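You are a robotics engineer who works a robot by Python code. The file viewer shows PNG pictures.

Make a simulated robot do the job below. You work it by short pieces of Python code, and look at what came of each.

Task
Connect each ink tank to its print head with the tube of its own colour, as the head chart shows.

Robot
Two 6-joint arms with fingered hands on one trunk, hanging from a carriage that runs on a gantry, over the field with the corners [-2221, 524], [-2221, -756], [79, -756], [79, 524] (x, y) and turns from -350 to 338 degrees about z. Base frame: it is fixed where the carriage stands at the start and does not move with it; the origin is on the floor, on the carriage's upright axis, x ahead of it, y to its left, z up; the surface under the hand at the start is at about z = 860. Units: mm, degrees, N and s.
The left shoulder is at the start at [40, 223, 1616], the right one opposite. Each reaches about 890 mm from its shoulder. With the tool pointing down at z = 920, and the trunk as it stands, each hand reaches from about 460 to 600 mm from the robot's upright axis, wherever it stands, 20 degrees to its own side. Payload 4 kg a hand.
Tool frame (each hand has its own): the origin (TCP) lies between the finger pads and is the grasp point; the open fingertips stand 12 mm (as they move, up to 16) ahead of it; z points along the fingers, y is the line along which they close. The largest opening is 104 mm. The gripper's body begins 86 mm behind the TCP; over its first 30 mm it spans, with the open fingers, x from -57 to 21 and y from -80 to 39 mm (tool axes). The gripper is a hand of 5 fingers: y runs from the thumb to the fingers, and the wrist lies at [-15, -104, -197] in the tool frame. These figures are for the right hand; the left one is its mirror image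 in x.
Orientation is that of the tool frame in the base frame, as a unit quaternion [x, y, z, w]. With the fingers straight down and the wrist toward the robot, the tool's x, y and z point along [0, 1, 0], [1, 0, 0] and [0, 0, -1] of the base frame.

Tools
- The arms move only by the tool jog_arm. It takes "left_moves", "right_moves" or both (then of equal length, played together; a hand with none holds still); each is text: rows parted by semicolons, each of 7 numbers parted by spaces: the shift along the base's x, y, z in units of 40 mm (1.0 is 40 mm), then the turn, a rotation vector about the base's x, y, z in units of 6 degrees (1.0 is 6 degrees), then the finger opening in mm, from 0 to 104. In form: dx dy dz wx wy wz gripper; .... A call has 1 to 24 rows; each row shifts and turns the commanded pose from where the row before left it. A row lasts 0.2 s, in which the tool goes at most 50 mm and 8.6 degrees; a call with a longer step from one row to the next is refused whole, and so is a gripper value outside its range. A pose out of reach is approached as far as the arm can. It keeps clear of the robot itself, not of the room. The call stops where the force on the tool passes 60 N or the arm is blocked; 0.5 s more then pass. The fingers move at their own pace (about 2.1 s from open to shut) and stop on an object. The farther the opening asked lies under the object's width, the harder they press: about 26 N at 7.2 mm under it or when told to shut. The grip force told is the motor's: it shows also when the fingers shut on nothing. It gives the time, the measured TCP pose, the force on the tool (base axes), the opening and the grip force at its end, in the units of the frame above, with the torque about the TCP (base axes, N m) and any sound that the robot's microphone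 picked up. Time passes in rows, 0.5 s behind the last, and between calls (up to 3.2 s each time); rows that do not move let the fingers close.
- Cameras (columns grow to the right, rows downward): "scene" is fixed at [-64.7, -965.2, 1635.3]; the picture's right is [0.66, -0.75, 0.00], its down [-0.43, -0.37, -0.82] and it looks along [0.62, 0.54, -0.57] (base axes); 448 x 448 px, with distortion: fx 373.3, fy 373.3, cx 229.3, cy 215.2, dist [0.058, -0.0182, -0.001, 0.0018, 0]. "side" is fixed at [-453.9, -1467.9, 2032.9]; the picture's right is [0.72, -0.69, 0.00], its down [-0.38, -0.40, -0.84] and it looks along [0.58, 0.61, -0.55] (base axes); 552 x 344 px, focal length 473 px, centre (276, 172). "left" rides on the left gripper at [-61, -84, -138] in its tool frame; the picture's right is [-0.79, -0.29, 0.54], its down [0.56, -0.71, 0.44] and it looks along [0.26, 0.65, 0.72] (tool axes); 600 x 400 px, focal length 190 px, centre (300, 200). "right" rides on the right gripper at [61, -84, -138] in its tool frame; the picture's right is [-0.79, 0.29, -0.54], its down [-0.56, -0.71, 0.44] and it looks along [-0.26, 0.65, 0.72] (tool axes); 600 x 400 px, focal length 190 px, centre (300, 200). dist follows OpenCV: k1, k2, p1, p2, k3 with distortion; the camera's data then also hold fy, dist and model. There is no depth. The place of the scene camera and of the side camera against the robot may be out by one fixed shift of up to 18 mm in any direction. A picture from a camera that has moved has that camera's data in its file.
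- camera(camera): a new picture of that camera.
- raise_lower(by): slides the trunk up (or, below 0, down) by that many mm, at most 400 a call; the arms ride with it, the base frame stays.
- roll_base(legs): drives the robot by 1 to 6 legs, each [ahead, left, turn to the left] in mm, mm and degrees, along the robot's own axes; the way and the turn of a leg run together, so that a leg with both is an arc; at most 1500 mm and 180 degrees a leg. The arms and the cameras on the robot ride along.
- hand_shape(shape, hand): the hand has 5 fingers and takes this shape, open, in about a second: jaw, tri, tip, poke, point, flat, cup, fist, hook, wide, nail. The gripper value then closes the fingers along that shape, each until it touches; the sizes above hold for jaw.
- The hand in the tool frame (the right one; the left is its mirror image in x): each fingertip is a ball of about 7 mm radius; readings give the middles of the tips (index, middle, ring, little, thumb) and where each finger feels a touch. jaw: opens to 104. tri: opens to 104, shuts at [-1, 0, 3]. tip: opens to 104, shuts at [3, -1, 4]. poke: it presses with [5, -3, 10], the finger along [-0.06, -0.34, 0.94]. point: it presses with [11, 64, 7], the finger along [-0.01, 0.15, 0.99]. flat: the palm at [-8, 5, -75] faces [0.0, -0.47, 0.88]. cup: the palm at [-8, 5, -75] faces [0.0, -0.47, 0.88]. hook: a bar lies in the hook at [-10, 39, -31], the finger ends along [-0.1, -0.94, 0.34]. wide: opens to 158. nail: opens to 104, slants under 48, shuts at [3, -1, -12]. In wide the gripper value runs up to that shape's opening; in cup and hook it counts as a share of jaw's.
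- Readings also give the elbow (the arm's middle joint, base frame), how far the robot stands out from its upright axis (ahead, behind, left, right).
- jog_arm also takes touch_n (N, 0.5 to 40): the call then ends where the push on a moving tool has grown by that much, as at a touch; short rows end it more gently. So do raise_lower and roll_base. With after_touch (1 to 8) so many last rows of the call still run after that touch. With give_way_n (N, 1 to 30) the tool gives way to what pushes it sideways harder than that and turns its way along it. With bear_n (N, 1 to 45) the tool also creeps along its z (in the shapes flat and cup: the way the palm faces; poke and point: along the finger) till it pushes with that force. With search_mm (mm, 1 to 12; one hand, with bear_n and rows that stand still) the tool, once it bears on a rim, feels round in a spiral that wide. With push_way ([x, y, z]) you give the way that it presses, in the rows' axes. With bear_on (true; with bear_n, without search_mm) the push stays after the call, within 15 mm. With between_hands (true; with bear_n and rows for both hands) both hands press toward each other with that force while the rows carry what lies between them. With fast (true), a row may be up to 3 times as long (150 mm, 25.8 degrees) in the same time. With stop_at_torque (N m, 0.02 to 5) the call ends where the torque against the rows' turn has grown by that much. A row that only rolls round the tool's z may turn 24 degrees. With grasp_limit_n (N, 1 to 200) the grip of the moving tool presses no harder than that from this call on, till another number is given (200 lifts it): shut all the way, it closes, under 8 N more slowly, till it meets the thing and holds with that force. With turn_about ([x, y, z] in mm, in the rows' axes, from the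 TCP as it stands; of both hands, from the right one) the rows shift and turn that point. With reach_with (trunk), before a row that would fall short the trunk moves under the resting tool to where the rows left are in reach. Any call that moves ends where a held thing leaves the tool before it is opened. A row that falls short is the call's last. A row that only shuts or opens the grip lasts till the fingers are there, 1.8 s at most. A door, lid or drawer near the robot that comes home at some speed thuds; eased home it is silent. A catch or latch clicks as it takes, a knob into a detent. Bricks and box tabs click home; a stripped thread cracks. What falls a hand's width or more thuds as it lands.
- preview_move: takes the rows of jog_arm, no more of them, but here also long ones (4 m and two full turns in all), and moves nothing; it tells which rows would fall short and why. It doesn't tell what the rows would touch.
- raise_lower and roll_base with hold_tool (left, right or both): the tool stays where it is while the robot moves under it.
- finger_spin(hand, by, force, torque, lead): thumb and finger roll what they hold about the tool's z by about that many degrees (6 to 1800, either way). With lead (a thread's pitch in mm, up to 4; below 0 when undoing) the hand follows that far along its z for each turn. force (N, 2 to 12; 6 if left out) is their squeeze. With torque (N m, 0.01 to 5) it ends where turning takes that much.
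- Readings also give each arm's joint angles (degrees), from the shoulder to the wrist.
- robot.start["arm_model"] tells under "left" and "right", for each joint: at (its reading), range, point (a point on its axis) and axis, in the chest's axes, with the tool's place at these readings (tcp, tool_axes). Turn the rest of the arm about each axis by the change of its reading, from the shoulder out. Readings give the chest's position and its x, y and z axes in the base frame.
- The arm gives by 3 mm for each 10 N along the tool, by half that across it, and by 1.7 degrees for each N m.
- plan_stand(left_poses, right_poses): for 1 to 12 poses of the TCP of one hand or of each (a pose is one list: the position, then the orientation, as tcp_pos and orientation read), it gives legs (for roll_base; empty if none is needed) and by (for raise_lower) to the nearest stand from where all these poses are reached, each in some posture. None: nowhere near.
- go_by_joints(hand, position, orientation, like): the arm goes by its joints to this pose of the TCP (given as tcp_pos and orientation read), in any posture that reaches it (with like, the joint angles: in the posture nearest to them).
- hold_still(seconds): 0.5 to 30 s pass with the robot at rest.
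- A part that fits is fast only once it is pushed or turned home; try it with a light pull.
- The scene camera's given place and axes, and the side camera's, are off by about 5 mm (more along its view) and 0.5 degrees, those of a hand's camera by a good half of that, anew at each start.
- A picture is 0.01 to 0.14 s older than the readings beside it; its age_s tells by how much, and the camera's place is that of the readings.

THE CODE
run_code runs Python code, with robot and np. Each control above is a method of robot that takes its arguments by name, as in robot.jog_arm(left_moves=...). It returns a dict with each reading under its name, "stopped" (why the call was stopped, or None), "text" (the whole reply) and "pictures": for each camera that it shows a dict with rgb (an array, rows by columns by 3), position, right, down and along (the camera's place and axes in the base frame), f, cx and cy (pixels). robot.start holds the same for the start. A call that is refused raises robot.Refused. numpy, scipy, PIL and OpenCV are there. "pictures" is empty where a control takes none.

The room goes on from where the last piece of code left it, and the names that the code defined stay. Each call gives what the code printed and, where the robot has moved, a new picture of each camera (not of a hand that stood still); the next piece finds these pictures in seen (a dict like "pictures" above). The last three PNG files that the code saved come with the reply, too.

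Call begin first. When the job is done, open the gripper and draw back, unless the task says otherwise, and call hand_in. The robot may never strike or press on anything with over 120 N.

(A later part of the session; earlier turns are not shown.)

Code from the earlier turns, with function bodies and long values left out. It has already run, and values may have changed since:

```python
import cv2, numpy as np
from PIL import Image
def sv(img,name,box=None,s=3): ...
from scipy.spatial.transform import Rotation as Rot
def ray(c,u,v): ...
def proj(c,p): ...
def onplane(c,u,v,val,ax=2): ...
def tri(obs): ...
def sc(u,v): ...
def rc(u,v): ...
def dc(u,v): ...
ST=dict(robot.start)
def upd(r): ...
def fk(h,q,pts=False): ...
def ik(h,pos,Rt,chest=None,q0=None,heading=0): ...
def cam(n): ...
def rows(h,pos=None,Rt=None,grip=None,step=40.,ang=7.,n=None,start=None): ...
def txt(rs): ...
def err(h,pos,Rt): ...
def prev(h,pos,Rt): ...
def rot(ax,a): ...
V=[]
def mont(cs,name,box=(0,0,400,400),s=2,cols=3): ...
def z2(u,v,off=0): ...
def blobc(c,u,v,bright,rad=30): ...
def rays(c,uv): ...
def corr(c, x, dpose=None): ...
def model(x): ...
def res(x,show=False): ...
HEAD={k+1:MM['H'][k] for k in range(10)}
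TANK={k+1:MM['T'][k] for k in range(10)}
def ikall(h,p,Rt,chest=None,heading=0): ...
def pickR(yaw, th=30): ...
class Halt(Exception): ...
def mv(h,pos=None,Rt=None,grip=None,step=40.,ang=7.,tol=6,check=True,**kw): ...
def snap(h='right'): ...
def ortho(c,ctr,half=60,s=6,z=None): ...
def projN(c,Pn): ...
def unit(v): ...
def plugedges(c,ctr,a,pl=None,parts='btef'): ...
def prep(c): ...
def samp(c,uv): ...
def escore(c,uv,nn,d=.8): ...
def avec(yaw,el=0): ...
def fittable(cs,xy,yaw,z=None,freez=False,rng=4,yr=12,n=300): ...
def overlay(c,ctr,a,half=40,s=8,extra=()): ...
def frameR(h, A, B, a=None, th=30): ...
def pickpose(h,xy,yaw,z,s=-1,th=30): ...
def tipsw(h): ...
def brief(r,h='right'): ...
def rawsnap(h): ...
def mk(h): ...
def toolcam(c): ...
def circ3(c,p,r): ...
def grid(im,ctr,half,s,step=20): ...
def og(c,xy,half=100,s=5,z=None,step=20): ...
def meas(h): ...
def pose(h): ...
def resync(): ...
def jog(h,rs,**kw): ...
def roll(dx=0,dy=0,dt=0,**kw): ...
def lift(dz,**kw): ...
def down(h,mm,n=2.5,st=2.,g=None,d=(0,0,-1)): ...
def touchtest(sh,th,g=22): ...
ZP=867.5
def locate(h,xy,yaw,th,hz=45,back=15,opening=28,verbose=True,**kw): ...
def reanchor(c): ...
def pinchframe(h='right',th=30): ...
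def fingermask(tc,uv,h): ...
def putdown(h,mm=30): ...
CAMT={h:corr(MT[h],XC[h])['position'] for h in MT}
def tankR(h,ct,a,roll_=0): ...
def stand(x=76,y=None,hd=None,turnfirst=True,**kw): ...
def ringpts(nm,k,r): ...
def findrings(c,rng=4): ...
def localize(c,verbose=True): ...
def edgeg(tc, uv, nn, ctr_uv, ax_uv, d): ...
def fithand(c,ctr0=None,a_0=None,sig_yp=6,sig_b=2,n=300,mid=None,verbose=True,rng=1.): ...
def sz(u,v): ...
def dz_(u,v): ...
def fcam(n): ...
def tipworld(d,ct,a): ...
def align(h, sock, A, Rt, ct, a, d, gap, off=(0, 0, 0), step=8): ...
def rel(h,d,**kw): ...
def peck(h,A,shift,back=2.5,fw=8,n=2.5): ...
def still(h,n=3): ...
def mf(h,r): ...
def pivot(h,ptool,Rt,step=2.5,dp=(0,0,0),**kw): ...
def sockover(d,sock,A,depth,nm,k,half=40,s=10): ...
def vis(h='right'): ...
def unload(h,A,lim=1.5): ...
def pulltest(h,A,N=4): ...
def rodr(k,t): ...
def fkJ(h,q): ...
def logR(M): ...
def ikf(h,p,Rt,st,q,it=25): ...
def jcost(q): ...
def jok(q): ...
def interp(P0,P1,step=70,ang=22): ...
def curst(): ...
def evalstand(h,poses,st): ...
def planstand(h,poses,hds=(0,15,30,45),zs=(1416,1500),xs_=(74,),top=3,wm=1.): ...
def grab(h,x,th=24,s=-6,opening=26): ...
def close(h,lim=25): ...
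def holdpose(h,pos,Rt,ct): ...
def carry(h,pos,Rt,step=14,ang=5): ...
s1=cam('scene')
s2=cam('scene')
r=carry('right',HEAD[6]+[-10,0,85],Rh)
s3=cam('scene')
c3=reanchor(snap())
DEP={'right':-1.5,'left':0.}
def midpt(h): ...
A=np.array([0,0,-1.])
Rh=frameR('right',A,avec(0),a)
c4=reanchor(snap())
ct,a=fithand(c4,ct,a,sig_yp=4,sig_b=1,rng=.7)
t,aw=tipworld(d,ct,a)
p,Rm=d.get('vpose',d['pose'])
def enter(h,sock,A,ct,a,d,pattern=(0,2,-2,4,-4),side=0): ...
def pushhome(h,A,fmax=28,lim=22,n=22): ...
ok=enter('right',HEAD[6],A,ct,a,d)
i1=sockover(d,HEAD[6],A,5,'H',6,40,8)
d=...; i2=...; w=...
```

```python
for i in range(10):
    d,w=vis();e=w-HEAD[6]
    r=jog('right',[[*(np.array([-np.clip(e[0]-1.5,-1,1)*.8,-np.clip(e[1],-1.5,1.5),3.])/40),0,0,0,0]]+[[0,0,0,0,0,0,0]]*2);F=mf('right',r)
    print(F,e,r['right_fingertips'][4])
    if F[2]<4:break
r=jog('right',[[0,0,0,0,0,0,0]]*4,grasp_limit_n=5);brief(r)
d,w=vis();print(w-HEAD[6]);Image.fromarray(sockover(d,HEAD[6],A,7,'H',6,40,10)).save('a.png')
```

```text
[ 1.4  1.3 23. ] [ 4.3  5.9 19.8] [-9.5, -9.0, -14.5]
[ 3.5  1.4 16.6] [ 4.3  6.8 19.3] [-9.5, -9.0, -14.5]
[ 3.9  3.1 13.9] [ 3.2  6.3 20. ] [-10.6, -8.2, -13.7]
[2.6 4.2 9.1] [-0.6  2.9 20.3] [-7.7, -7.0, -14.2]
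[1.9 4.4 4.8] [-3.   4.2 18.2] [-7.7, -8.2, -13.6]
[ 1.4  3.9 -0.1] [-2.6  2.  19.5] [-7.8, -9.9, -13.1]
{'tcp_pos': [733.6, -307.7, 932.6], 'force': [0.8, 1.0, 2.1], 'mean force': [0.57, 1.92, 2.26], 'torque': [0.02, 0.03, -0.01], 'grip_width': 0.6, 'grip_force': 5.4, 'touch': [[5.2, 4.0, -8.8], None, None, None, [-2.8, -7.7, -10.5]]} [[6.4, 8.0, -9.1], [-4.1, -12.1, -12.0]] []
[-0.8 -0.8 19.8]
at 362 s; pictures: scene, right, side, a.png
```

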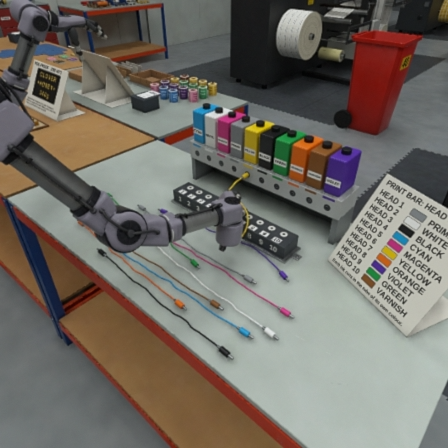

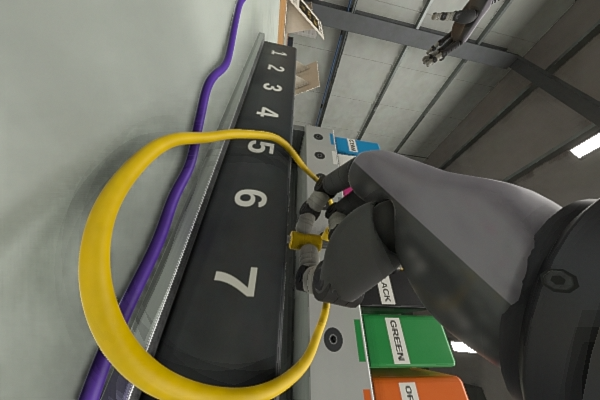

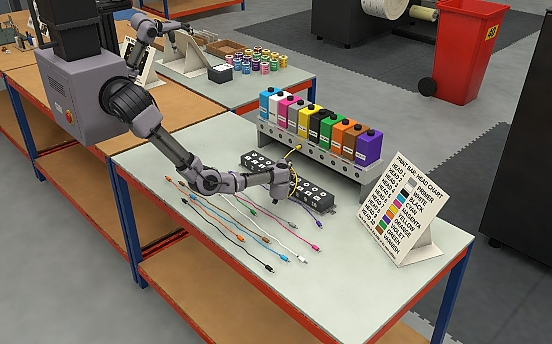

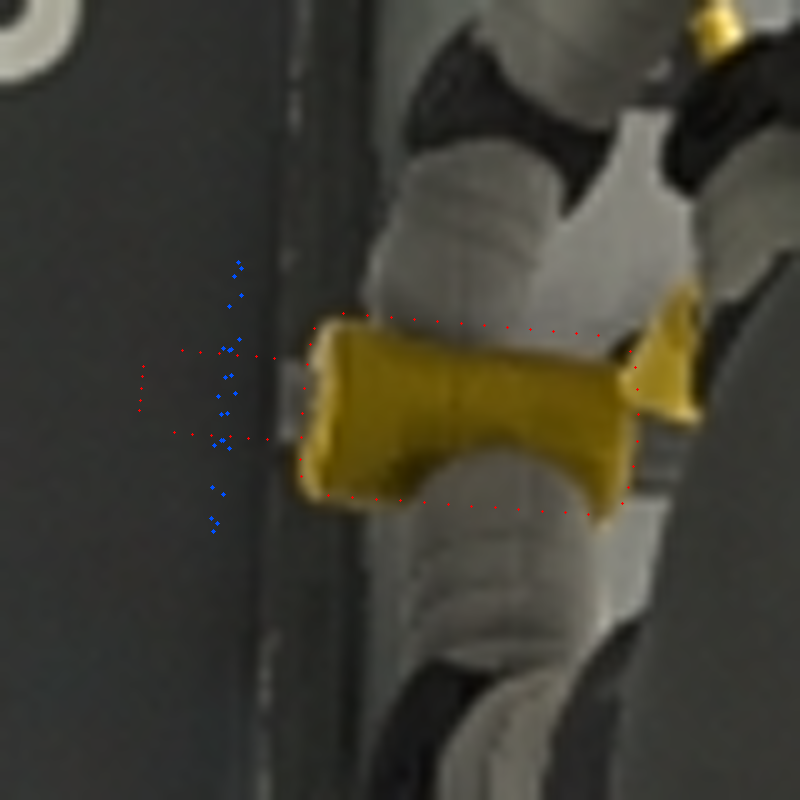

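```python
jog('right',[[0,0,0,0,0,0,24]])
pcn=pinchframe('right')[0]
def sockpose(h,sock,A,B,th,back):
    Rt=frameR(h,A,B,th=th);return sock-A*back-Rt@pinchframe(h)[0],Rt
d,w=vis();off=d['pose'][0]-d.get('vpose',d['pose'])[0];print(w-HEAD[6],off)
p,Rt=sockpose('right',HEAD[6],A,avec(0),58,27)
print(ik('right',p,Rt))
p1,R1=pose('right')
r=pivot('right',pcn,Rt,step=4,dp=(p+off+Rt@pcn)-(p1+R1@pcn));brief(r)
d,w=vis();print(w-HEAD[6]);localize(reanchor(V[-1]))
Image.fromarray(sockover(d,HEAD[6],A,7,'H',6,45,10)).save('a.png')
```

```text
[-4.5  1.  16.8] [-1.6 -0.3 -1.1]
(array([  33.1,   14.7,    0. ,   59.6,   58.6,  -65.4, -103.5]), np.float64(2.6201282747223506e-11))
{'tcp_pos': [732.9, -309.3, 933.5], 'force': [-1.9, -0.6, 0.7], 'torque': [0.02, -0.01, 0.0], 'grip_width': 24.5, 'grip_force': 0.0, 'touch': [None, [-9.2, 2.0, -24.0], None, None, None]} [[8.2, 18.5, -12.3], [1.3, -19.7, -12.8]] []
[-1.9  0.4 24.8]
rings H1 H2 H3 H5 H7 T1 T2 T7  rms 0.06 tcp shift [ 1.4  0.6 -0. ] rot [-0.14, -0.19, 0.2]
at 365 s; pictures: scene, right, side, a.png
```

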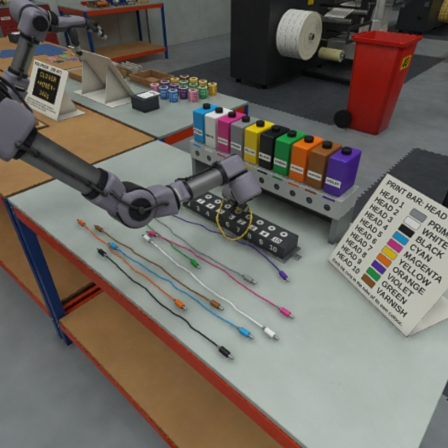

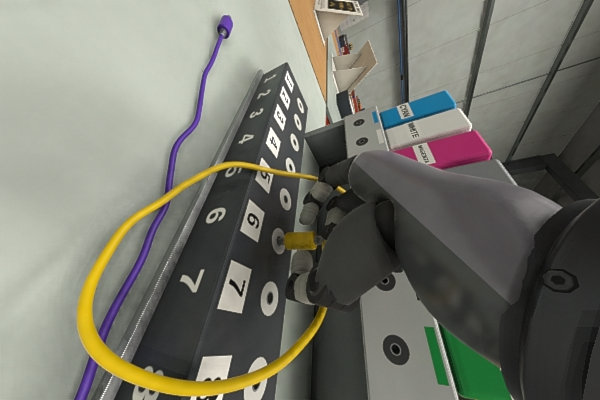

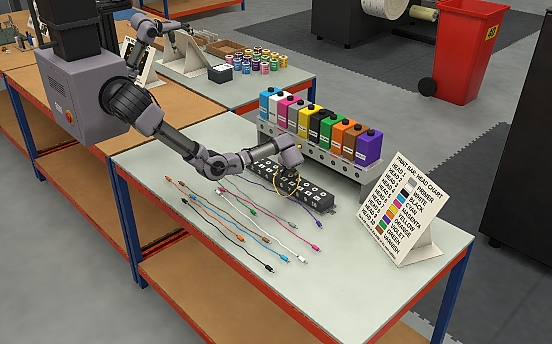

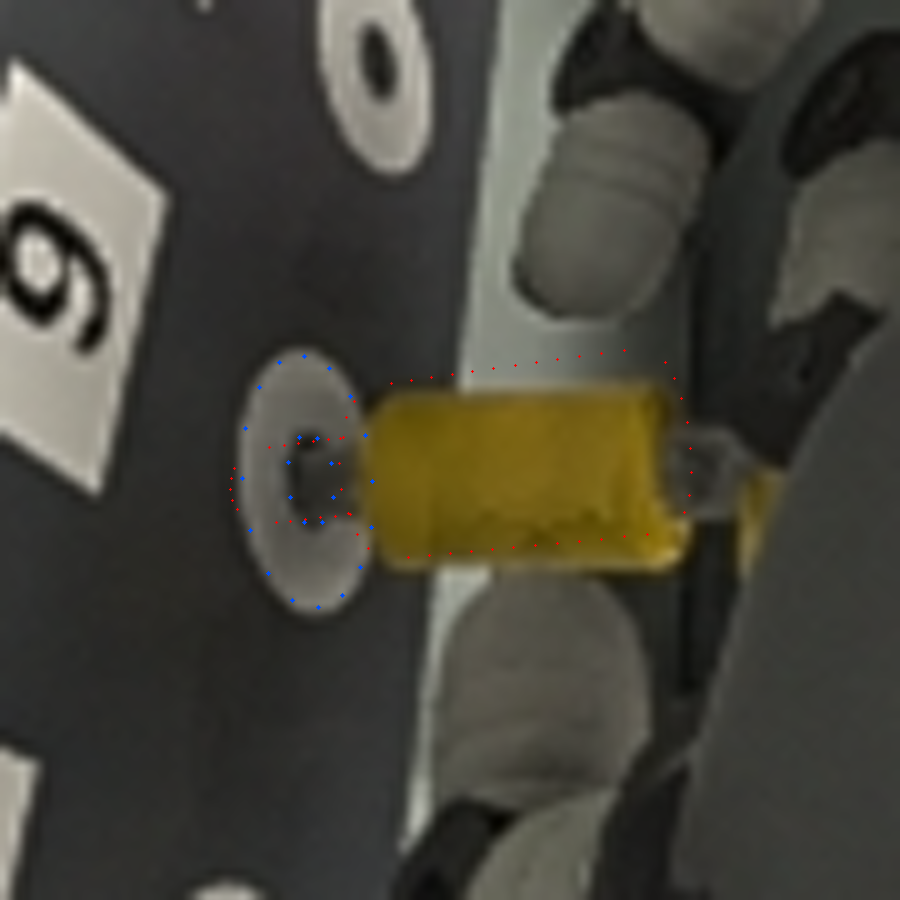

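```python
def gosock(h,sock,A,B,th,back,d=None):
    if d is None:d,w=vis(h)
    off=d['pose'][0]-d.get('vpose',d['pose'])[0];pc=pinchframe(h)[0]
    p,Rt=sockpose(h,sock,A,B,th,back);w=unit(p+Rt@pc-(p+Rt@CAMT[h]));p=p-DEP[h]*w
    p1,R1=pose(h);return pivot(h,pc,Rt,step=4,dp=(p+off+Rt@pc)-(p1+R1@pc))
r=gosock('right',HEAD[6],A,avec(0),44,27,d);brief(r)
d,w=vis();print(w-HEAD[6]);i1=sockover(d,HEAD[6],A,7,'H',6,40,8)
r=jog('right',[[0,0,0,0,0,0,0]]*5,grasp_limit_n=5);brief(r)
r=jog('right',[[0,0,0,0,0,0,0]]*3,grasp_limit_n=18);brief(r)
d,w=vis();print(w-HEAD[6]);i2=sockover(d,HEAD[6],A,7,'H',6,40,8)
Image.fromarray(np.hstack([i1,i2])).save('a.png')
```

```text
{'tcp_pos': [736.9, -309.2, 937.8], 'force': [0.4, -0.4, -0.7], 'torque': [0.0, -0.01, -0.04], 'grip_width': 24.5, 'grip_force': 0.1} [[8.2, 18.5, -12.3], [1.3, -19.7, -12.8]] []
[ 0.3  1.2 26.5]
{'tcp_pos': [736.3, -307.9, 937.8], 'force': [0.1, 1.5, 0.4], 'mean force': [-0.36, 0.68, 0.13], 'torque': [0.07, 0.01, -0.01], 'grip_width': 8.0, 'grip_force': 2.9, 'touch': [[6.1, 4.2, -7.1], None, None, None, [0.0, -8.8, -11.1]]} [[6.8, 9.8, -10.2], [0.5, -14.8, -13.0]] []
{'tcp_pos': [736.3, -308.0, 937.9], 'force': [-0.3, 1.0, 1.0], 'mean force': [-0.38, 1.51, 0.6], 'torque': [0.05, -0.01, -0.05], 'grip_width': 7.1, 'grip_force': 8.3, 'touch': [[6.2, 4.2, -5.4], None, None, None, [1.4, -8.7, -8.2]]} [[6.8, 9.8, -10.2], [-0.6, -14.2, -12.6]] []
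[ 1.4 -0.2 26.4]
at 369 s; pictures: scene, right, side, a.png
```

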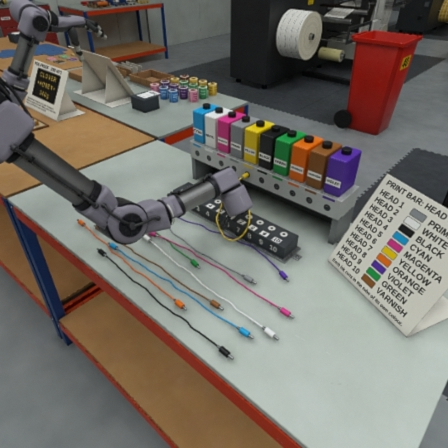

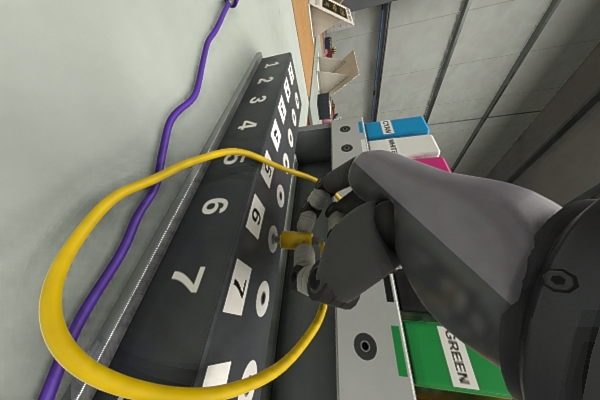

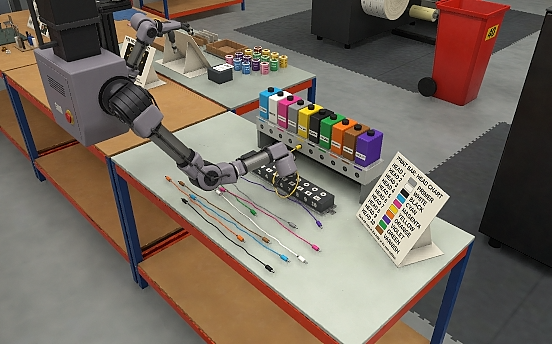

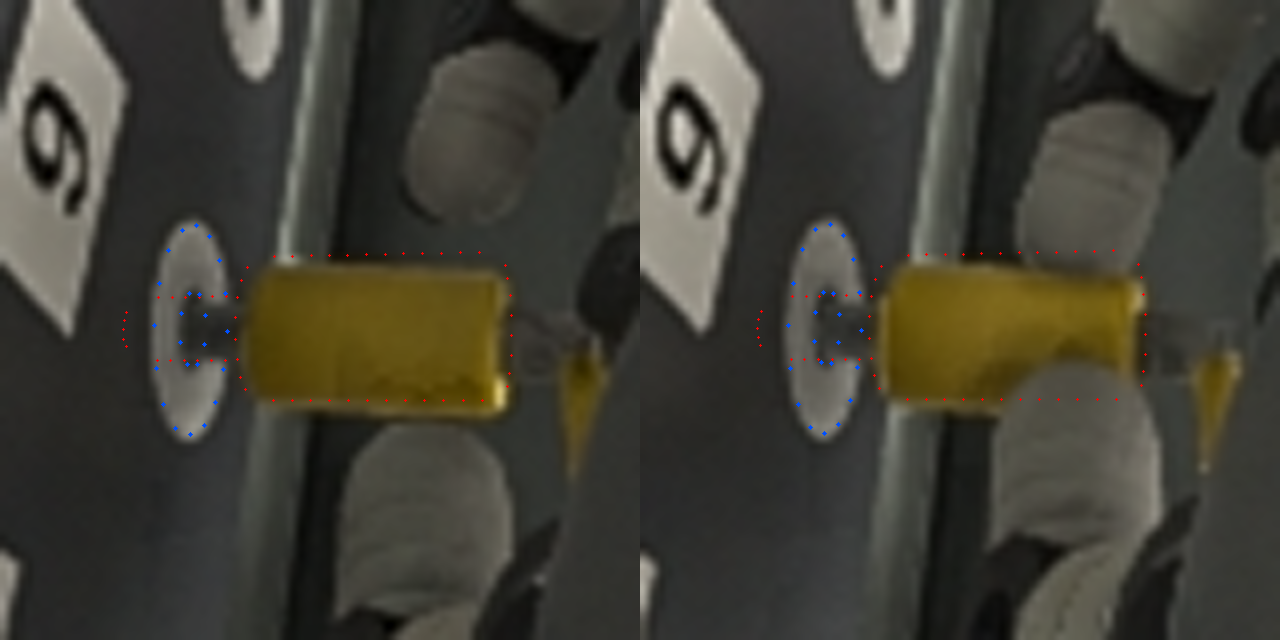

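```python
def touchoff(h,b=None):
    ts=[]
    for _ in range(2):
        r=still(h,1);t=r.get(h+'_touch');ft=np.array(r[h+'_fingertips'])
        if t and t[0] and t[4]: ts.append((np.array(t[0])+np.array(t[4]))/2-(ft[0]+ft[4])/2)
    return np.mean(ts,0) if ts else None
jog('right',[[0,0,0,0,0,0,22]]);rel('right',(3.5,-.7,0))
r=jog('right',[[0,0,0,0,0,0,0]]*5,grasp_limit_n=5);brief(r);print(touchoff('right'))
d,w=vis();print(w-HEAD[6])
def pushhome(h,sock,A,fmax=27,lim=18,n=22,show=None,nmk=None):
    r=jog(h,[[0,0,0,0,0,0,0]]*3,grasp_limit_n=lim);F=mf(h,r);log=[];home=False
    for i in range(n):
        d,w=vis(h);v=unit(w-d['position']);e=w+DEP[h]*v-sock;back=-(e@A);e=e-(e@A)*A
        if show is not None: show.append(sockover(d,sock,A,7,*nmk,30,7))
        Fl=F-(F@A)*A
        lat=np.clip(-.7*e+.15*Fl,-1.2,1.2)
        adv=1.8 if (np.linalg.norm(e)<2.2 or -F@A<6) else .5
        log.append('%.0fN(%.1f) back%.1f e%s'%(-F@A,np.linalg.norm(Fl),back,np.round(e,1).tolist()))
        if -F@A>fmax or (np.linalg.norm(e)>4.5 and i>3):break
        r=jog(h,[[*((adv*A+lat)/40),0,0,0,0]]+[[0,0,0,0,0,0,0]]*3);F=mf(h,r)
        if 'snap' in r['text']: home=True;break
        if 'heard' in r['text'] or r['stopped']:break
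    print(' | '.join(log));brief(r,h)
    return home
def sheet(ims,name,cols=4):
    ims=list(ims)
    while len(ims)%cols:ims.append(ims[0]*0)
    Image.fromarray(np.vstack([np.hstack(ims[i:i+cols]) for i in range(0,len(ims),cols)])).save(name)
sh=[];home=pushhome('right',HEAD[6],A,show=sh,nmk=('H',6));print(home)
d,w=vis();print(w-HEAD[6]);sheet(sh[::-1][::2][:7][::-1]+[sockover(d,HEAD[6],A,14.2,'H',6,30,7)],'a.png')
```

```text
{'tcp_pos': [740.2, -308.5, 936.9], 'force': [-0.2, 0.4, -0.9], 'mean force': [-0.01, 0.24, 0.09], 'torque': [0.02, -0.03, -0.02], 'grip_width': 9.9, 'grip_force': 5.3, 'touch': [[5.8, 5.5, -12.0], None, None, None, [1.6, -9.0, -12.9]]} [[7.7, 10.0, -11.7], [0.9, -15.3, -13.4]] []
[-0.3  0.8 -0.1]
[ 4.4 -1.  25.7]
!! heard: snap
0N(1.2) back27.1 e[3.0, -0.7, 0.0] | 2N(2.2) back26.5 e[2.9, 0.2, 0.0] | 3N(2.7) back25.7 e[2.5, 0.1, 0.0] | 5N(3.0) back25.0 e[1.6, 0.4, 0.0] | 6N(2.6) back24.4 e[0.8, 0.8, 0.0] | 8N(2.8) back23.5 e[0.8, 1.1, 0.0] | 9N(3.9) back22.5 e[1.1, 0.7, 0.0] | 11N(3.6) back21.6 e[1.3, 0.7, 0.0] | 12N(4.0) back21.5 e[0.5, 0.6, 0.0] | 12N(4.1) back19.2 e[1.2, 0.7, 0.0]
{'tcp_pos': [737.7, -306.9, 925.4], 'force': [2.3, 3.7, 12.9], 'mean force': [3.03, 3.65, 12.2], 'torque': [0.06, 0.12, -0.01], 'grip_width': 8.7, 'grip_force': 17.3, 'touch': [[6.4, 5.0, -10.0], None, None, None, [-1.9, -6.9, -14.2]]} [[7.4, 8.5, -11.5], [-3.6, -11.9, -13.9]] ['heard: snap']
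True
[ 2.5  1.3 17.1]
at 383 s; pictures: scene, right, side, a.png
```

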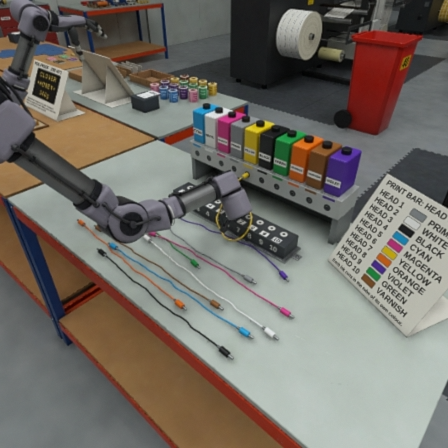

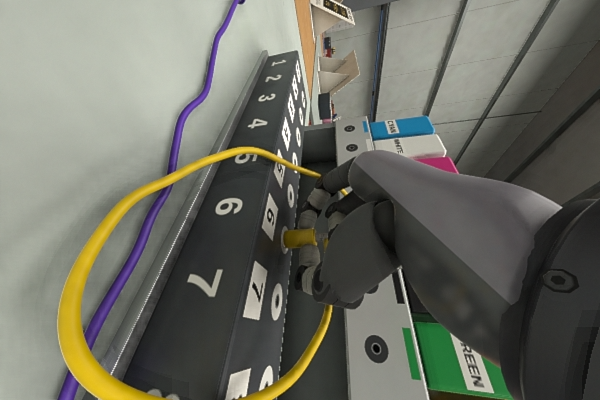

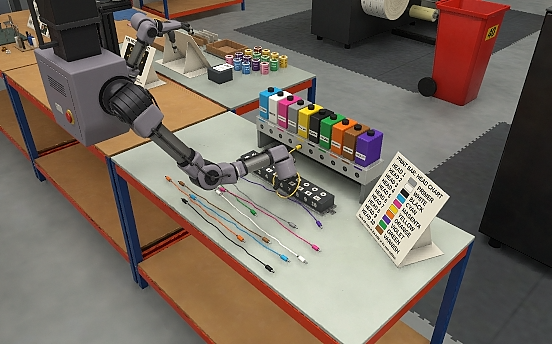

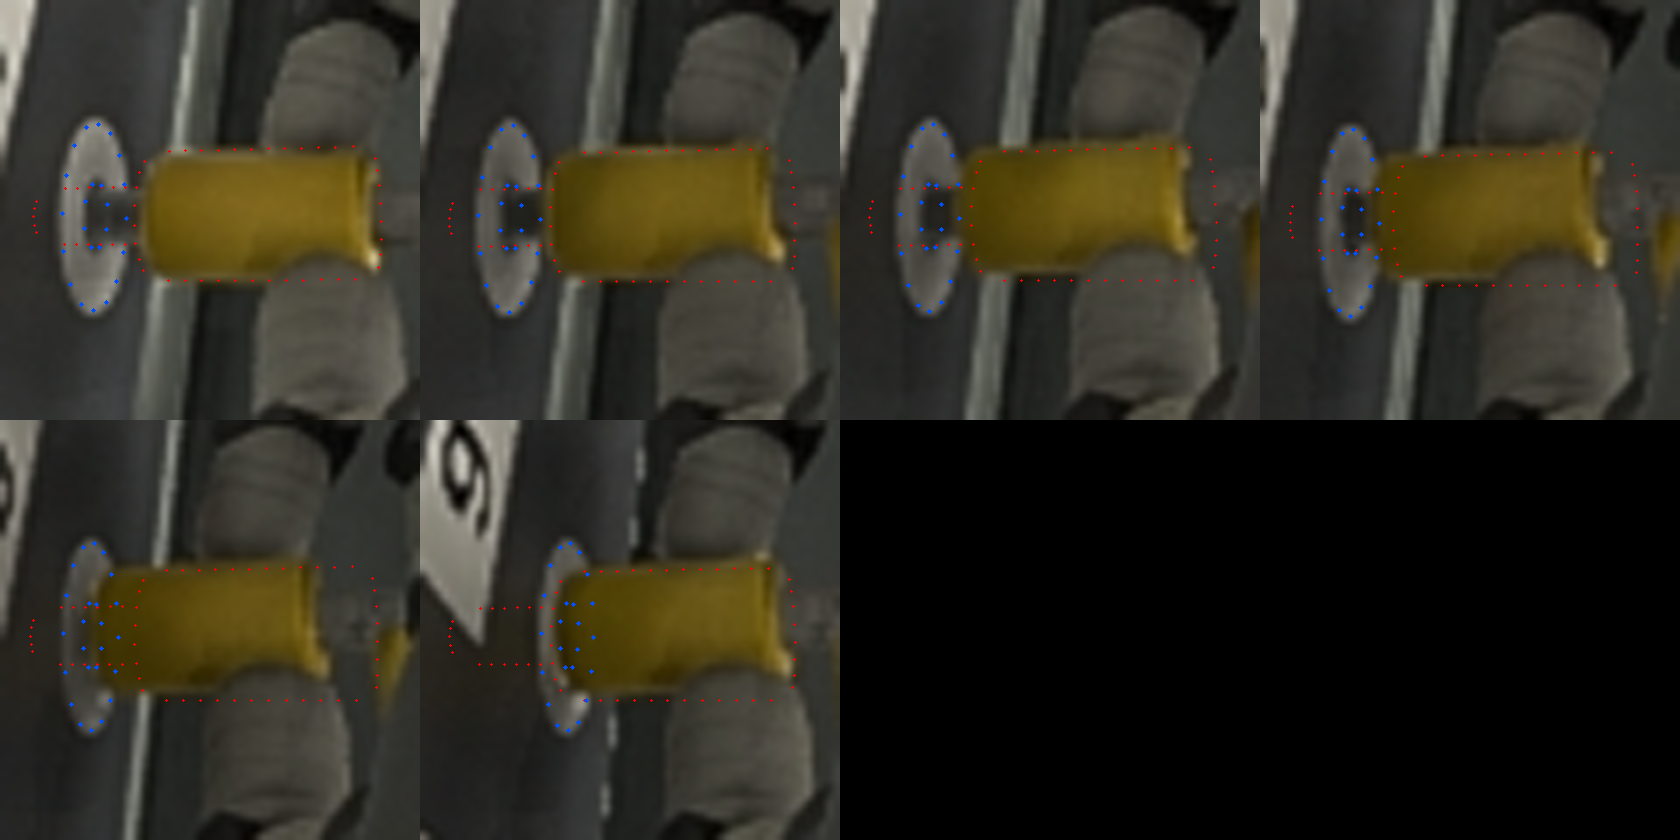

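```python
print(unload('right',A));print('pull',pulltest('right',A));d,w=vis();i1=sockover(d,HEAD[6],A,14.2,'H',6,40,7)
print(unload('right',A))
jog('right',[[0,0,0,0,0,0,24]])
r=rel('right',(-25,0,12),step=6);brief(r);d,w=vis();i2=sockover(d,HEAD[6],A,14.2,'H',6,40,7)
r=rel('right',(-60,0,70),step=15);d,w=vis();i3=sockover(d,HEAD[6],A,14.2,'H',6,40,7)
Image.fromarray(np.hstack([i1,i2,i3])).save('a.png')
mv('right',(600,-430,1080),pickR(90,15))
c=snap();sv(c['rgb'],'c.png',(0,0,400,400),2.5)
sv(cam('scene')['rgb'],'b.png',(130,80,330,300),4)
```

```text
[2.3 0.2 2.3]
pull [ 3.5 -0.4 -3. ]
[-0.9  0.7  0.1]
{'tcp_pos': [713.6, -307.7, 943.2], 'force': [0.1, -0.7, -0.4], 'torque': [-0.04, 0.0, -0.01], 'grip_width': 24.1, 'grip_force': 0.1} [[8.1, 18.2, -12.2], [-0.8, -20.5, -12.8]] []
at 401 s; pictures: scene, right, side, a.png, c.png, b.png
```

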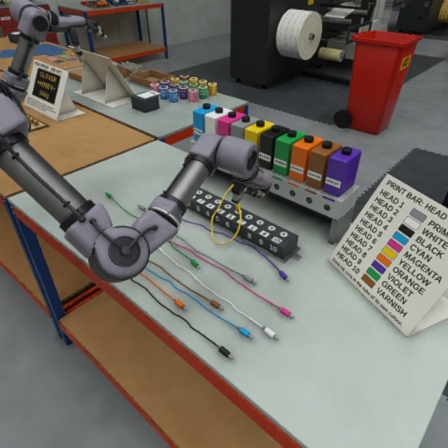

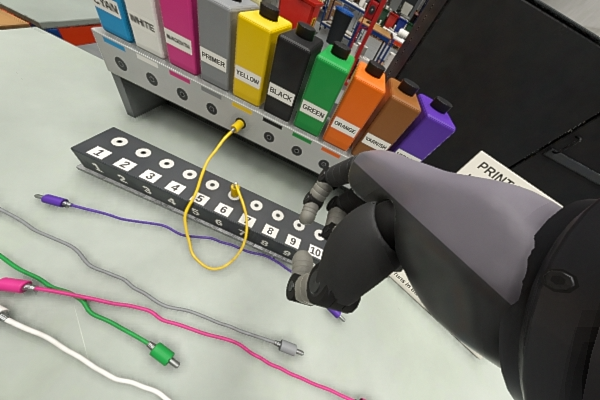

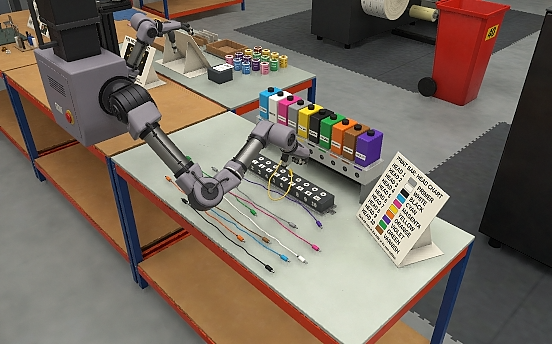

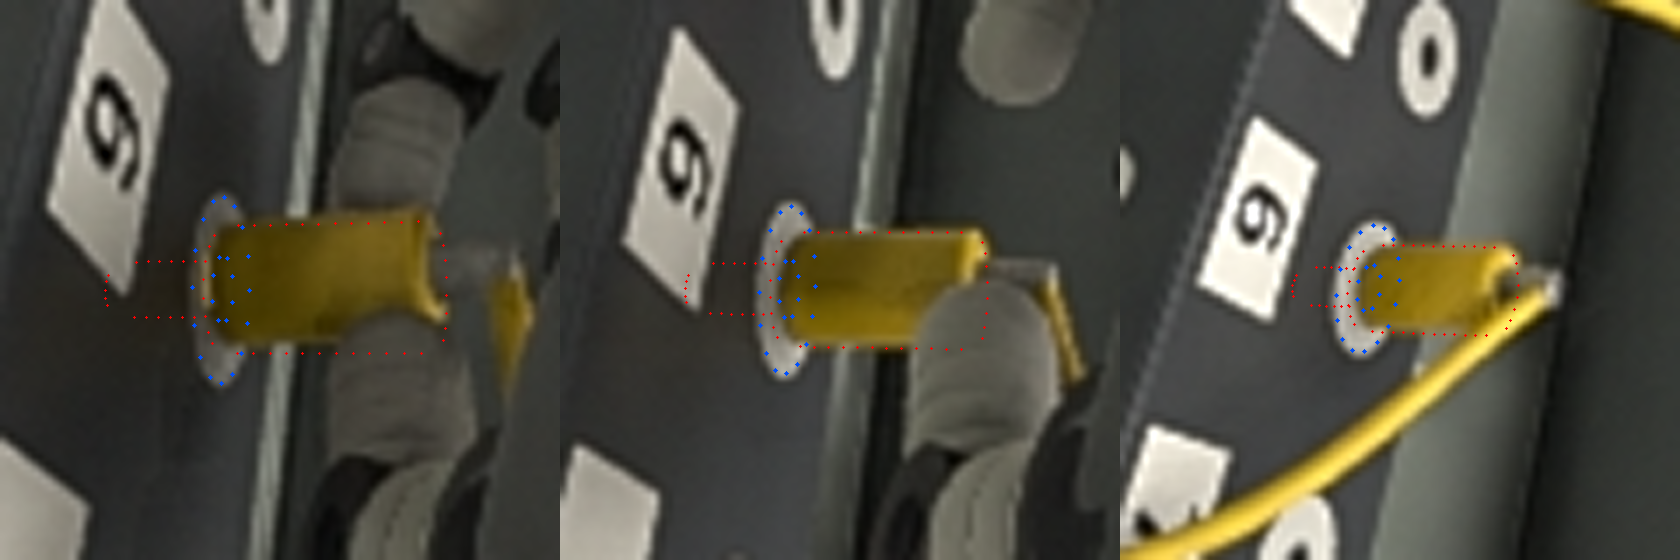

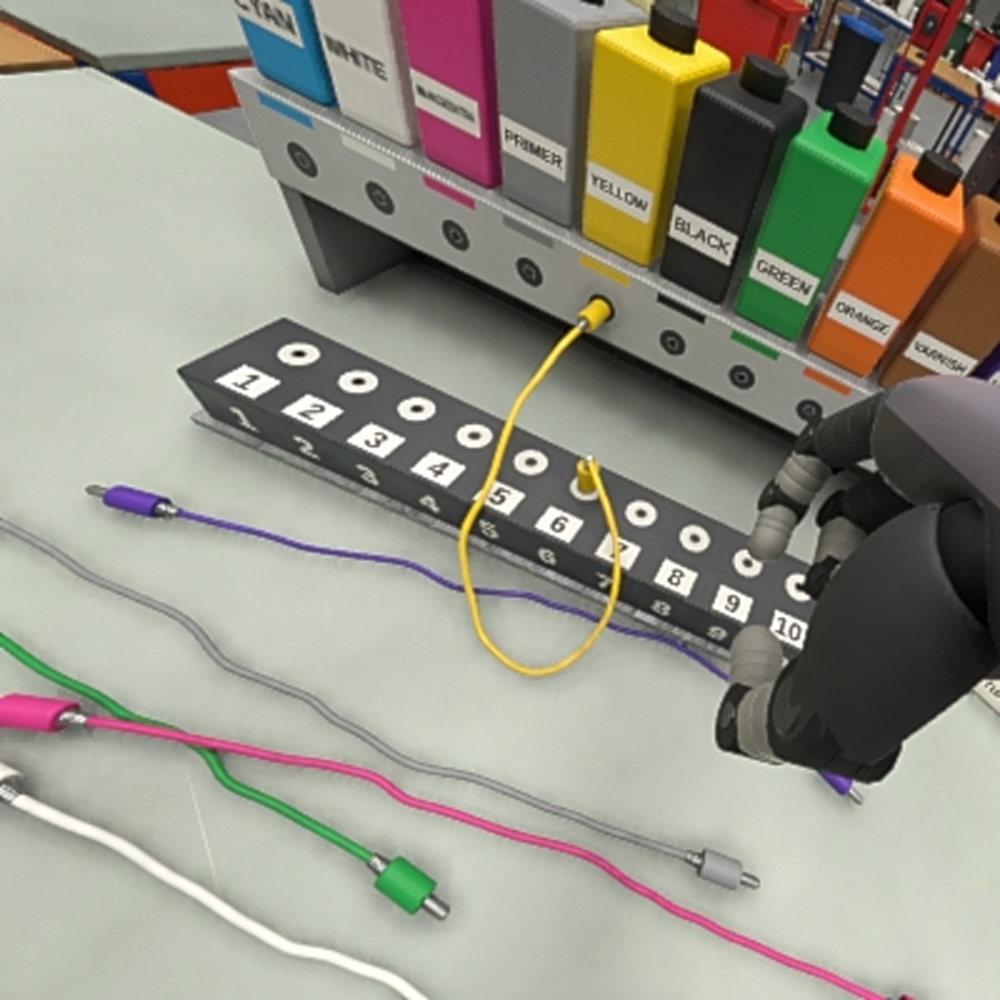

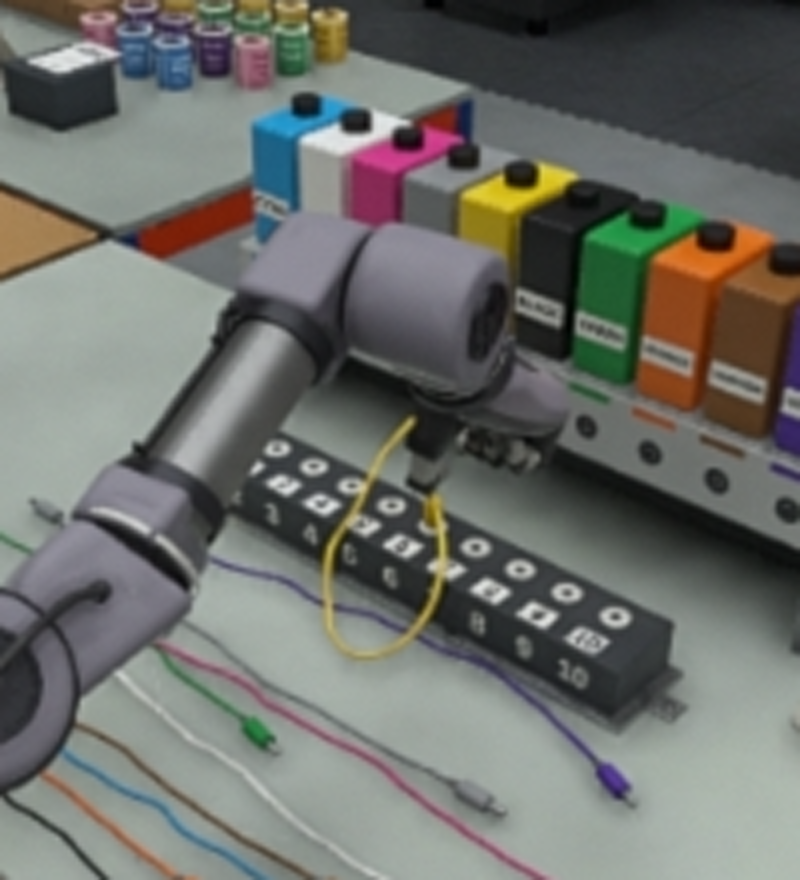

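```python
def gostand(st,**kw):
    cur=curst()
    if st[3]-cur[3]>8: lift(st[3]-cur[3],**kw)
    stand(st[0],st[1],st[2],**kw)
    if st[3]-cur[3]<-8: lift(st[3]-cur[3],**kw)
def relpose(P,st0,st1):
    C=rot('z',st1[2]-st0[2]);o0=np.array([st0[0],st0[1],st0[3]]);o1=np.array([st1[0],st1[1],st1[3]])
    return o1+C@(P[0]-o0),C@P[1]
def fitview(c,x,xy=None,half=45):
    return np.hstack([overlay(c,np.array([x[0],x[1],ZP]),avec(x[2]),40,5),og(c,x[:2] if xy is None else xy,80,2.5)])
def pick(h,xy,yaw,th,s=-7,opening=26,name='a.png',**kw):
    x,c=locate(h,xy,yaw,th,hz=55,back=24,opening=opening,**kw)
    ims=[fitview(c,x)]
    if np.hypot(*(x[:2]-np.array(xy)))>7 or abs(x[2]-yaw)>14:
        Image.fromarray(ims[0]).save(name);raise Halt('plug not where expected')
    ok=grab(h,x,th=th,s=s,opening=opening)
    if not ok:
        c=snap(h);Image.fromarray(np.hstack(ims+[overlay(toolcam(c),pinchframe(h)[0],pinchframe(h,th)[1],40,5)])).save(name);raise Halt('not down')
    c1=close(h);ct,a=fithand(c1,a_0=pinchframe(h,th)[1],sig_b=.7);print('touch off',touchoff(h))
    Image.fromarray(np.hstack(ims+[overlay(toolcam(c1),ct,a,40,5)])).save(name)
    return ct,a
TH=27
xy,yaw=(602,-66),97
st=planstand('right',[pickpose('right',xy,yaw,ZP+60,s=-24,th=TH),pickpose('right',xy,yaw,ZP,th=TH),pickpose('right',(450,-130),70,ZP+110,th=TH)])
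Rt=tankR('right',pcn,pinchframe('right',TH)[1])
for k in(10,): planstand('right',[holdpose('right',TANK[k]+[-150,0,50],Rt,pcn),holdpose('right',TANK[k]+[-18,0,0],Rt,pcn),holdpose('right',TANK[k]+[-18,0,0],Rt@Rot.from_rotvec(pinchframe('right')[2]*.27).as_matrix(),pcn)],hds=(0,10,20,30))
```

```text
0.50 [74.0, 277.0, 0.0, 1416.0] [[10, 26, 84, 48, -62, 9], [11, 20, 75, 45, -55, 2], [-34, 50, 119, 21, -40, 77]]
0.62 [74.0, 207.0, 0.0, 1416.0] [[9, 16, 90, 36, -64, 13], [9, 11, 80, 34, -57, 7], [-27, 29, 125, 15, -56, 62]]
0.65 [74.0, 207.0, 0.0, 1500.0] [[12, 13, 73, 39, -53, 2], [15, 10, 58, 41, -44, -6], [-24, 20, 111, 14, -46, 52]]
0.83 [74.0, -188.0, 20.0, 1500.0] [[1, 38, 92, 21, -84, 138], [42, 26, 28, 5, -59, 119], [27, 25, 46, 2, -53, 136]]
0.89 [74.0, -188.0, 20.0, 1416.0] [[0, 49, 104, 31, -94, 145], [34, 30, 54, 10, -79, 120], [23, 30, 66, 7, -69, 136]]
0.97 [74.0, -118.0, 20.0, 1416.0] [[-10, 64, 99, 44, -79, 147], [38, 35, 44, 15, -73, 114], [24, 37, 60, 15, -64, 131]]
at 401 s; pictures: none, as the robot has not moved
```

```python
gostand((74,220,0,1416))
mv('right',*pickpose('right',xy,yaw,ZP+130,s=-24,th=TH))
ct,a=pick('right',xy,yaw,TH)
```

```text
plug [603.7 -68.1  99. ] score 5.77
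down: tip heights [8.4 8.7] touch [[3.6, 15.1, -4.5], None, None, None, None] ok True
heights at close [7.7 9.6]
{'tcp_pos': [603.7, -71.5, 870.1], 'force': [-0.2, 0.7, -0.9], 'mean force': [-0.05, -0.09, -0.34], 'torque': [0.01, 0.02, 0.0], 'grip_width': 6.8, 'grip_force': 14.4, 'touch': [[5.4, 5.5, -10.4], None, None, None, [1.2, -8.6, -10.7]]} [[7.2, 7.3, -12.1], [-0.7, -14.4, -13.3]] []
inhand ctr [  8.2  -5.3 -10.4] a [0.846, -0.26, 0.466] tip [ 31.3 -12.4   2.3] s 5.6 score 4.92 yaw -2.4 theta 27.2
touch off [-0.1  1.8  2.1]
at 415 s; pictures: scene, right, left, side, a.png
```

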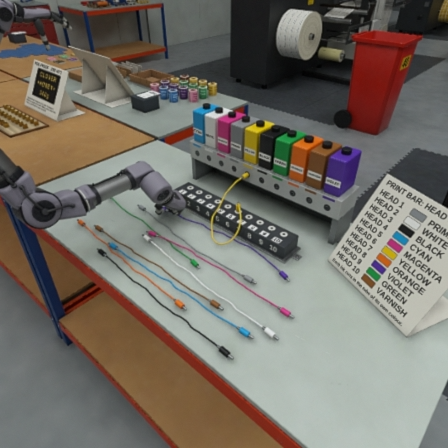

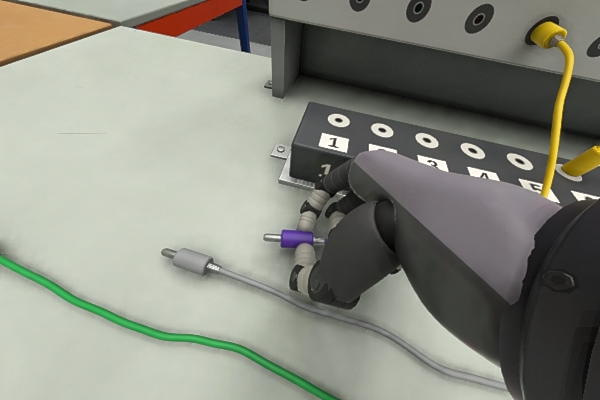

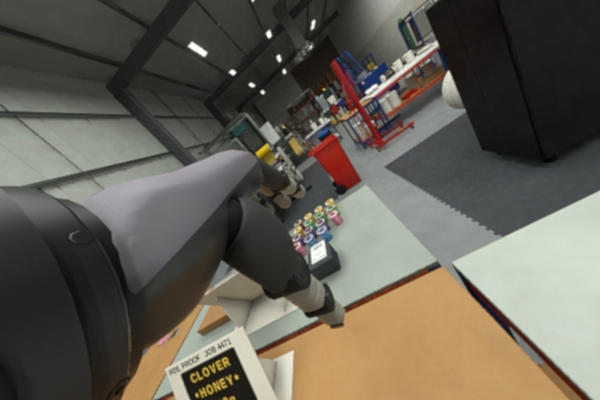

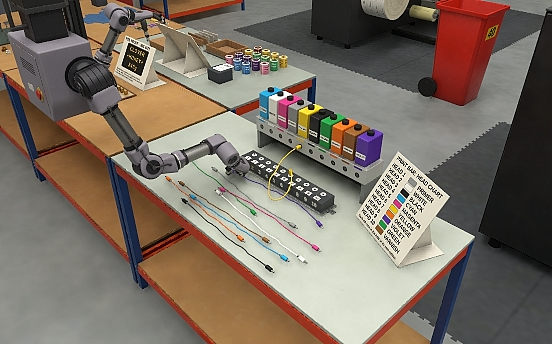

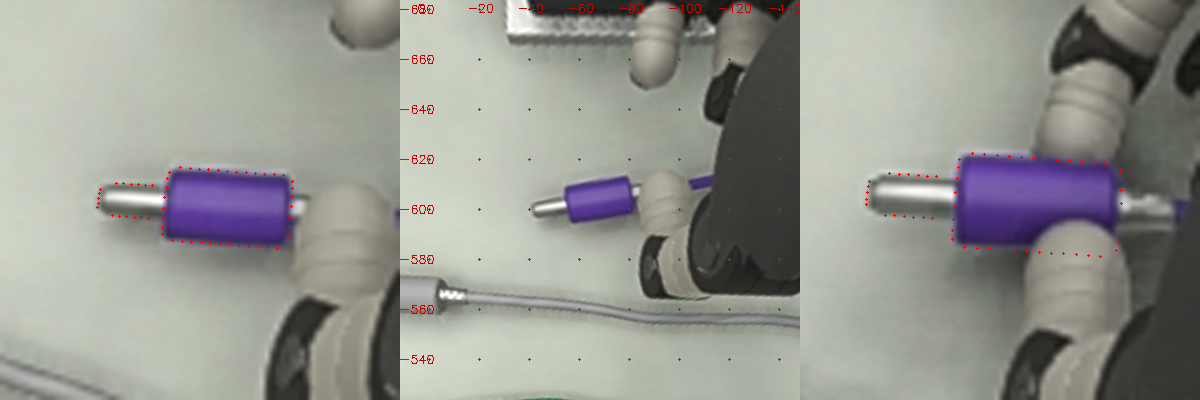

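```python
TOFF={'right':np.zeros(3),'left':np.zeros(3)}
def updtouch(h,n=3):
    ts=[]
    for _ in range(n):
        r=still(h,1);t=r.get(h+'_touch');ft=np.array(r[h+'_fingertips'])
        if t and t[0] and t[4]: ts.append((np.array(t[0])+np.array(t[4]))/2-(ft[0]+ft[4])/2)
    if not ts: raise Halt('no touch '+r['text'])
    o=np.mean(ts,0);yp=pinchframe(h)[2];TOFF[h]=o-(o@yp)*yp;return TOFF[h]
def midpt(h):
    ft=np.array(ST[h+'_fingertips']);m=(ft[0]+ft[4])/2+TOFF[h]
    return m+DEP[h]*unit(m-CAMT[h])
DEP['right']=-1.
p,Rm=pose('right')
carry('right',(590,-60,930),Rm,step=10)
carry('right',(470,-110,960),frameR('right',avec(110),(0,0,-1),a));s1=cam('scene')
carry('right',(450,-180,990),frameR('right',avec(120),(0,0,-1),a))
r=stand(74,20,0);s2=cam('scene');brief(r)
r=stand(74,-188,0);s3=cam('scene');brief(r)
mont([s1,s2,s3],'b.png',(120,150,340,370),2.6,3)
```

```text
{'tcp_pos': [448.4, -386.1, 977.9], 'force': [0.1, 0.2, -0.1], 'torque': [0.01, 0.01, -0.01], 'grip_width': 6.9, 'grip_force': 14.1, 'touch': [[5.0, 5.4, -9.5], None, None, None, [2.1, -9.1, -10.5]]} [[7.2, 7.3, -12.1], [1.2, -14.2, -12.2]] []
{'tcp_pos': [447.5, -584.9, 978.5], 'force': [-0.5, -0.1, -0.3], 'torque': [0.02, 0.0, -0.04], 'grip_width': 6.9, 'grip_force': 14.5, 'touch': [[5.0, 4.3, -10.5], None, None, None, [2.3, -8.8, -9.6]]} [[7.2, 7.3, -12.1], [1.2, -14.2, -12.2]] []
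at 425 s; pictures: scene, right, left, side, b.png
```

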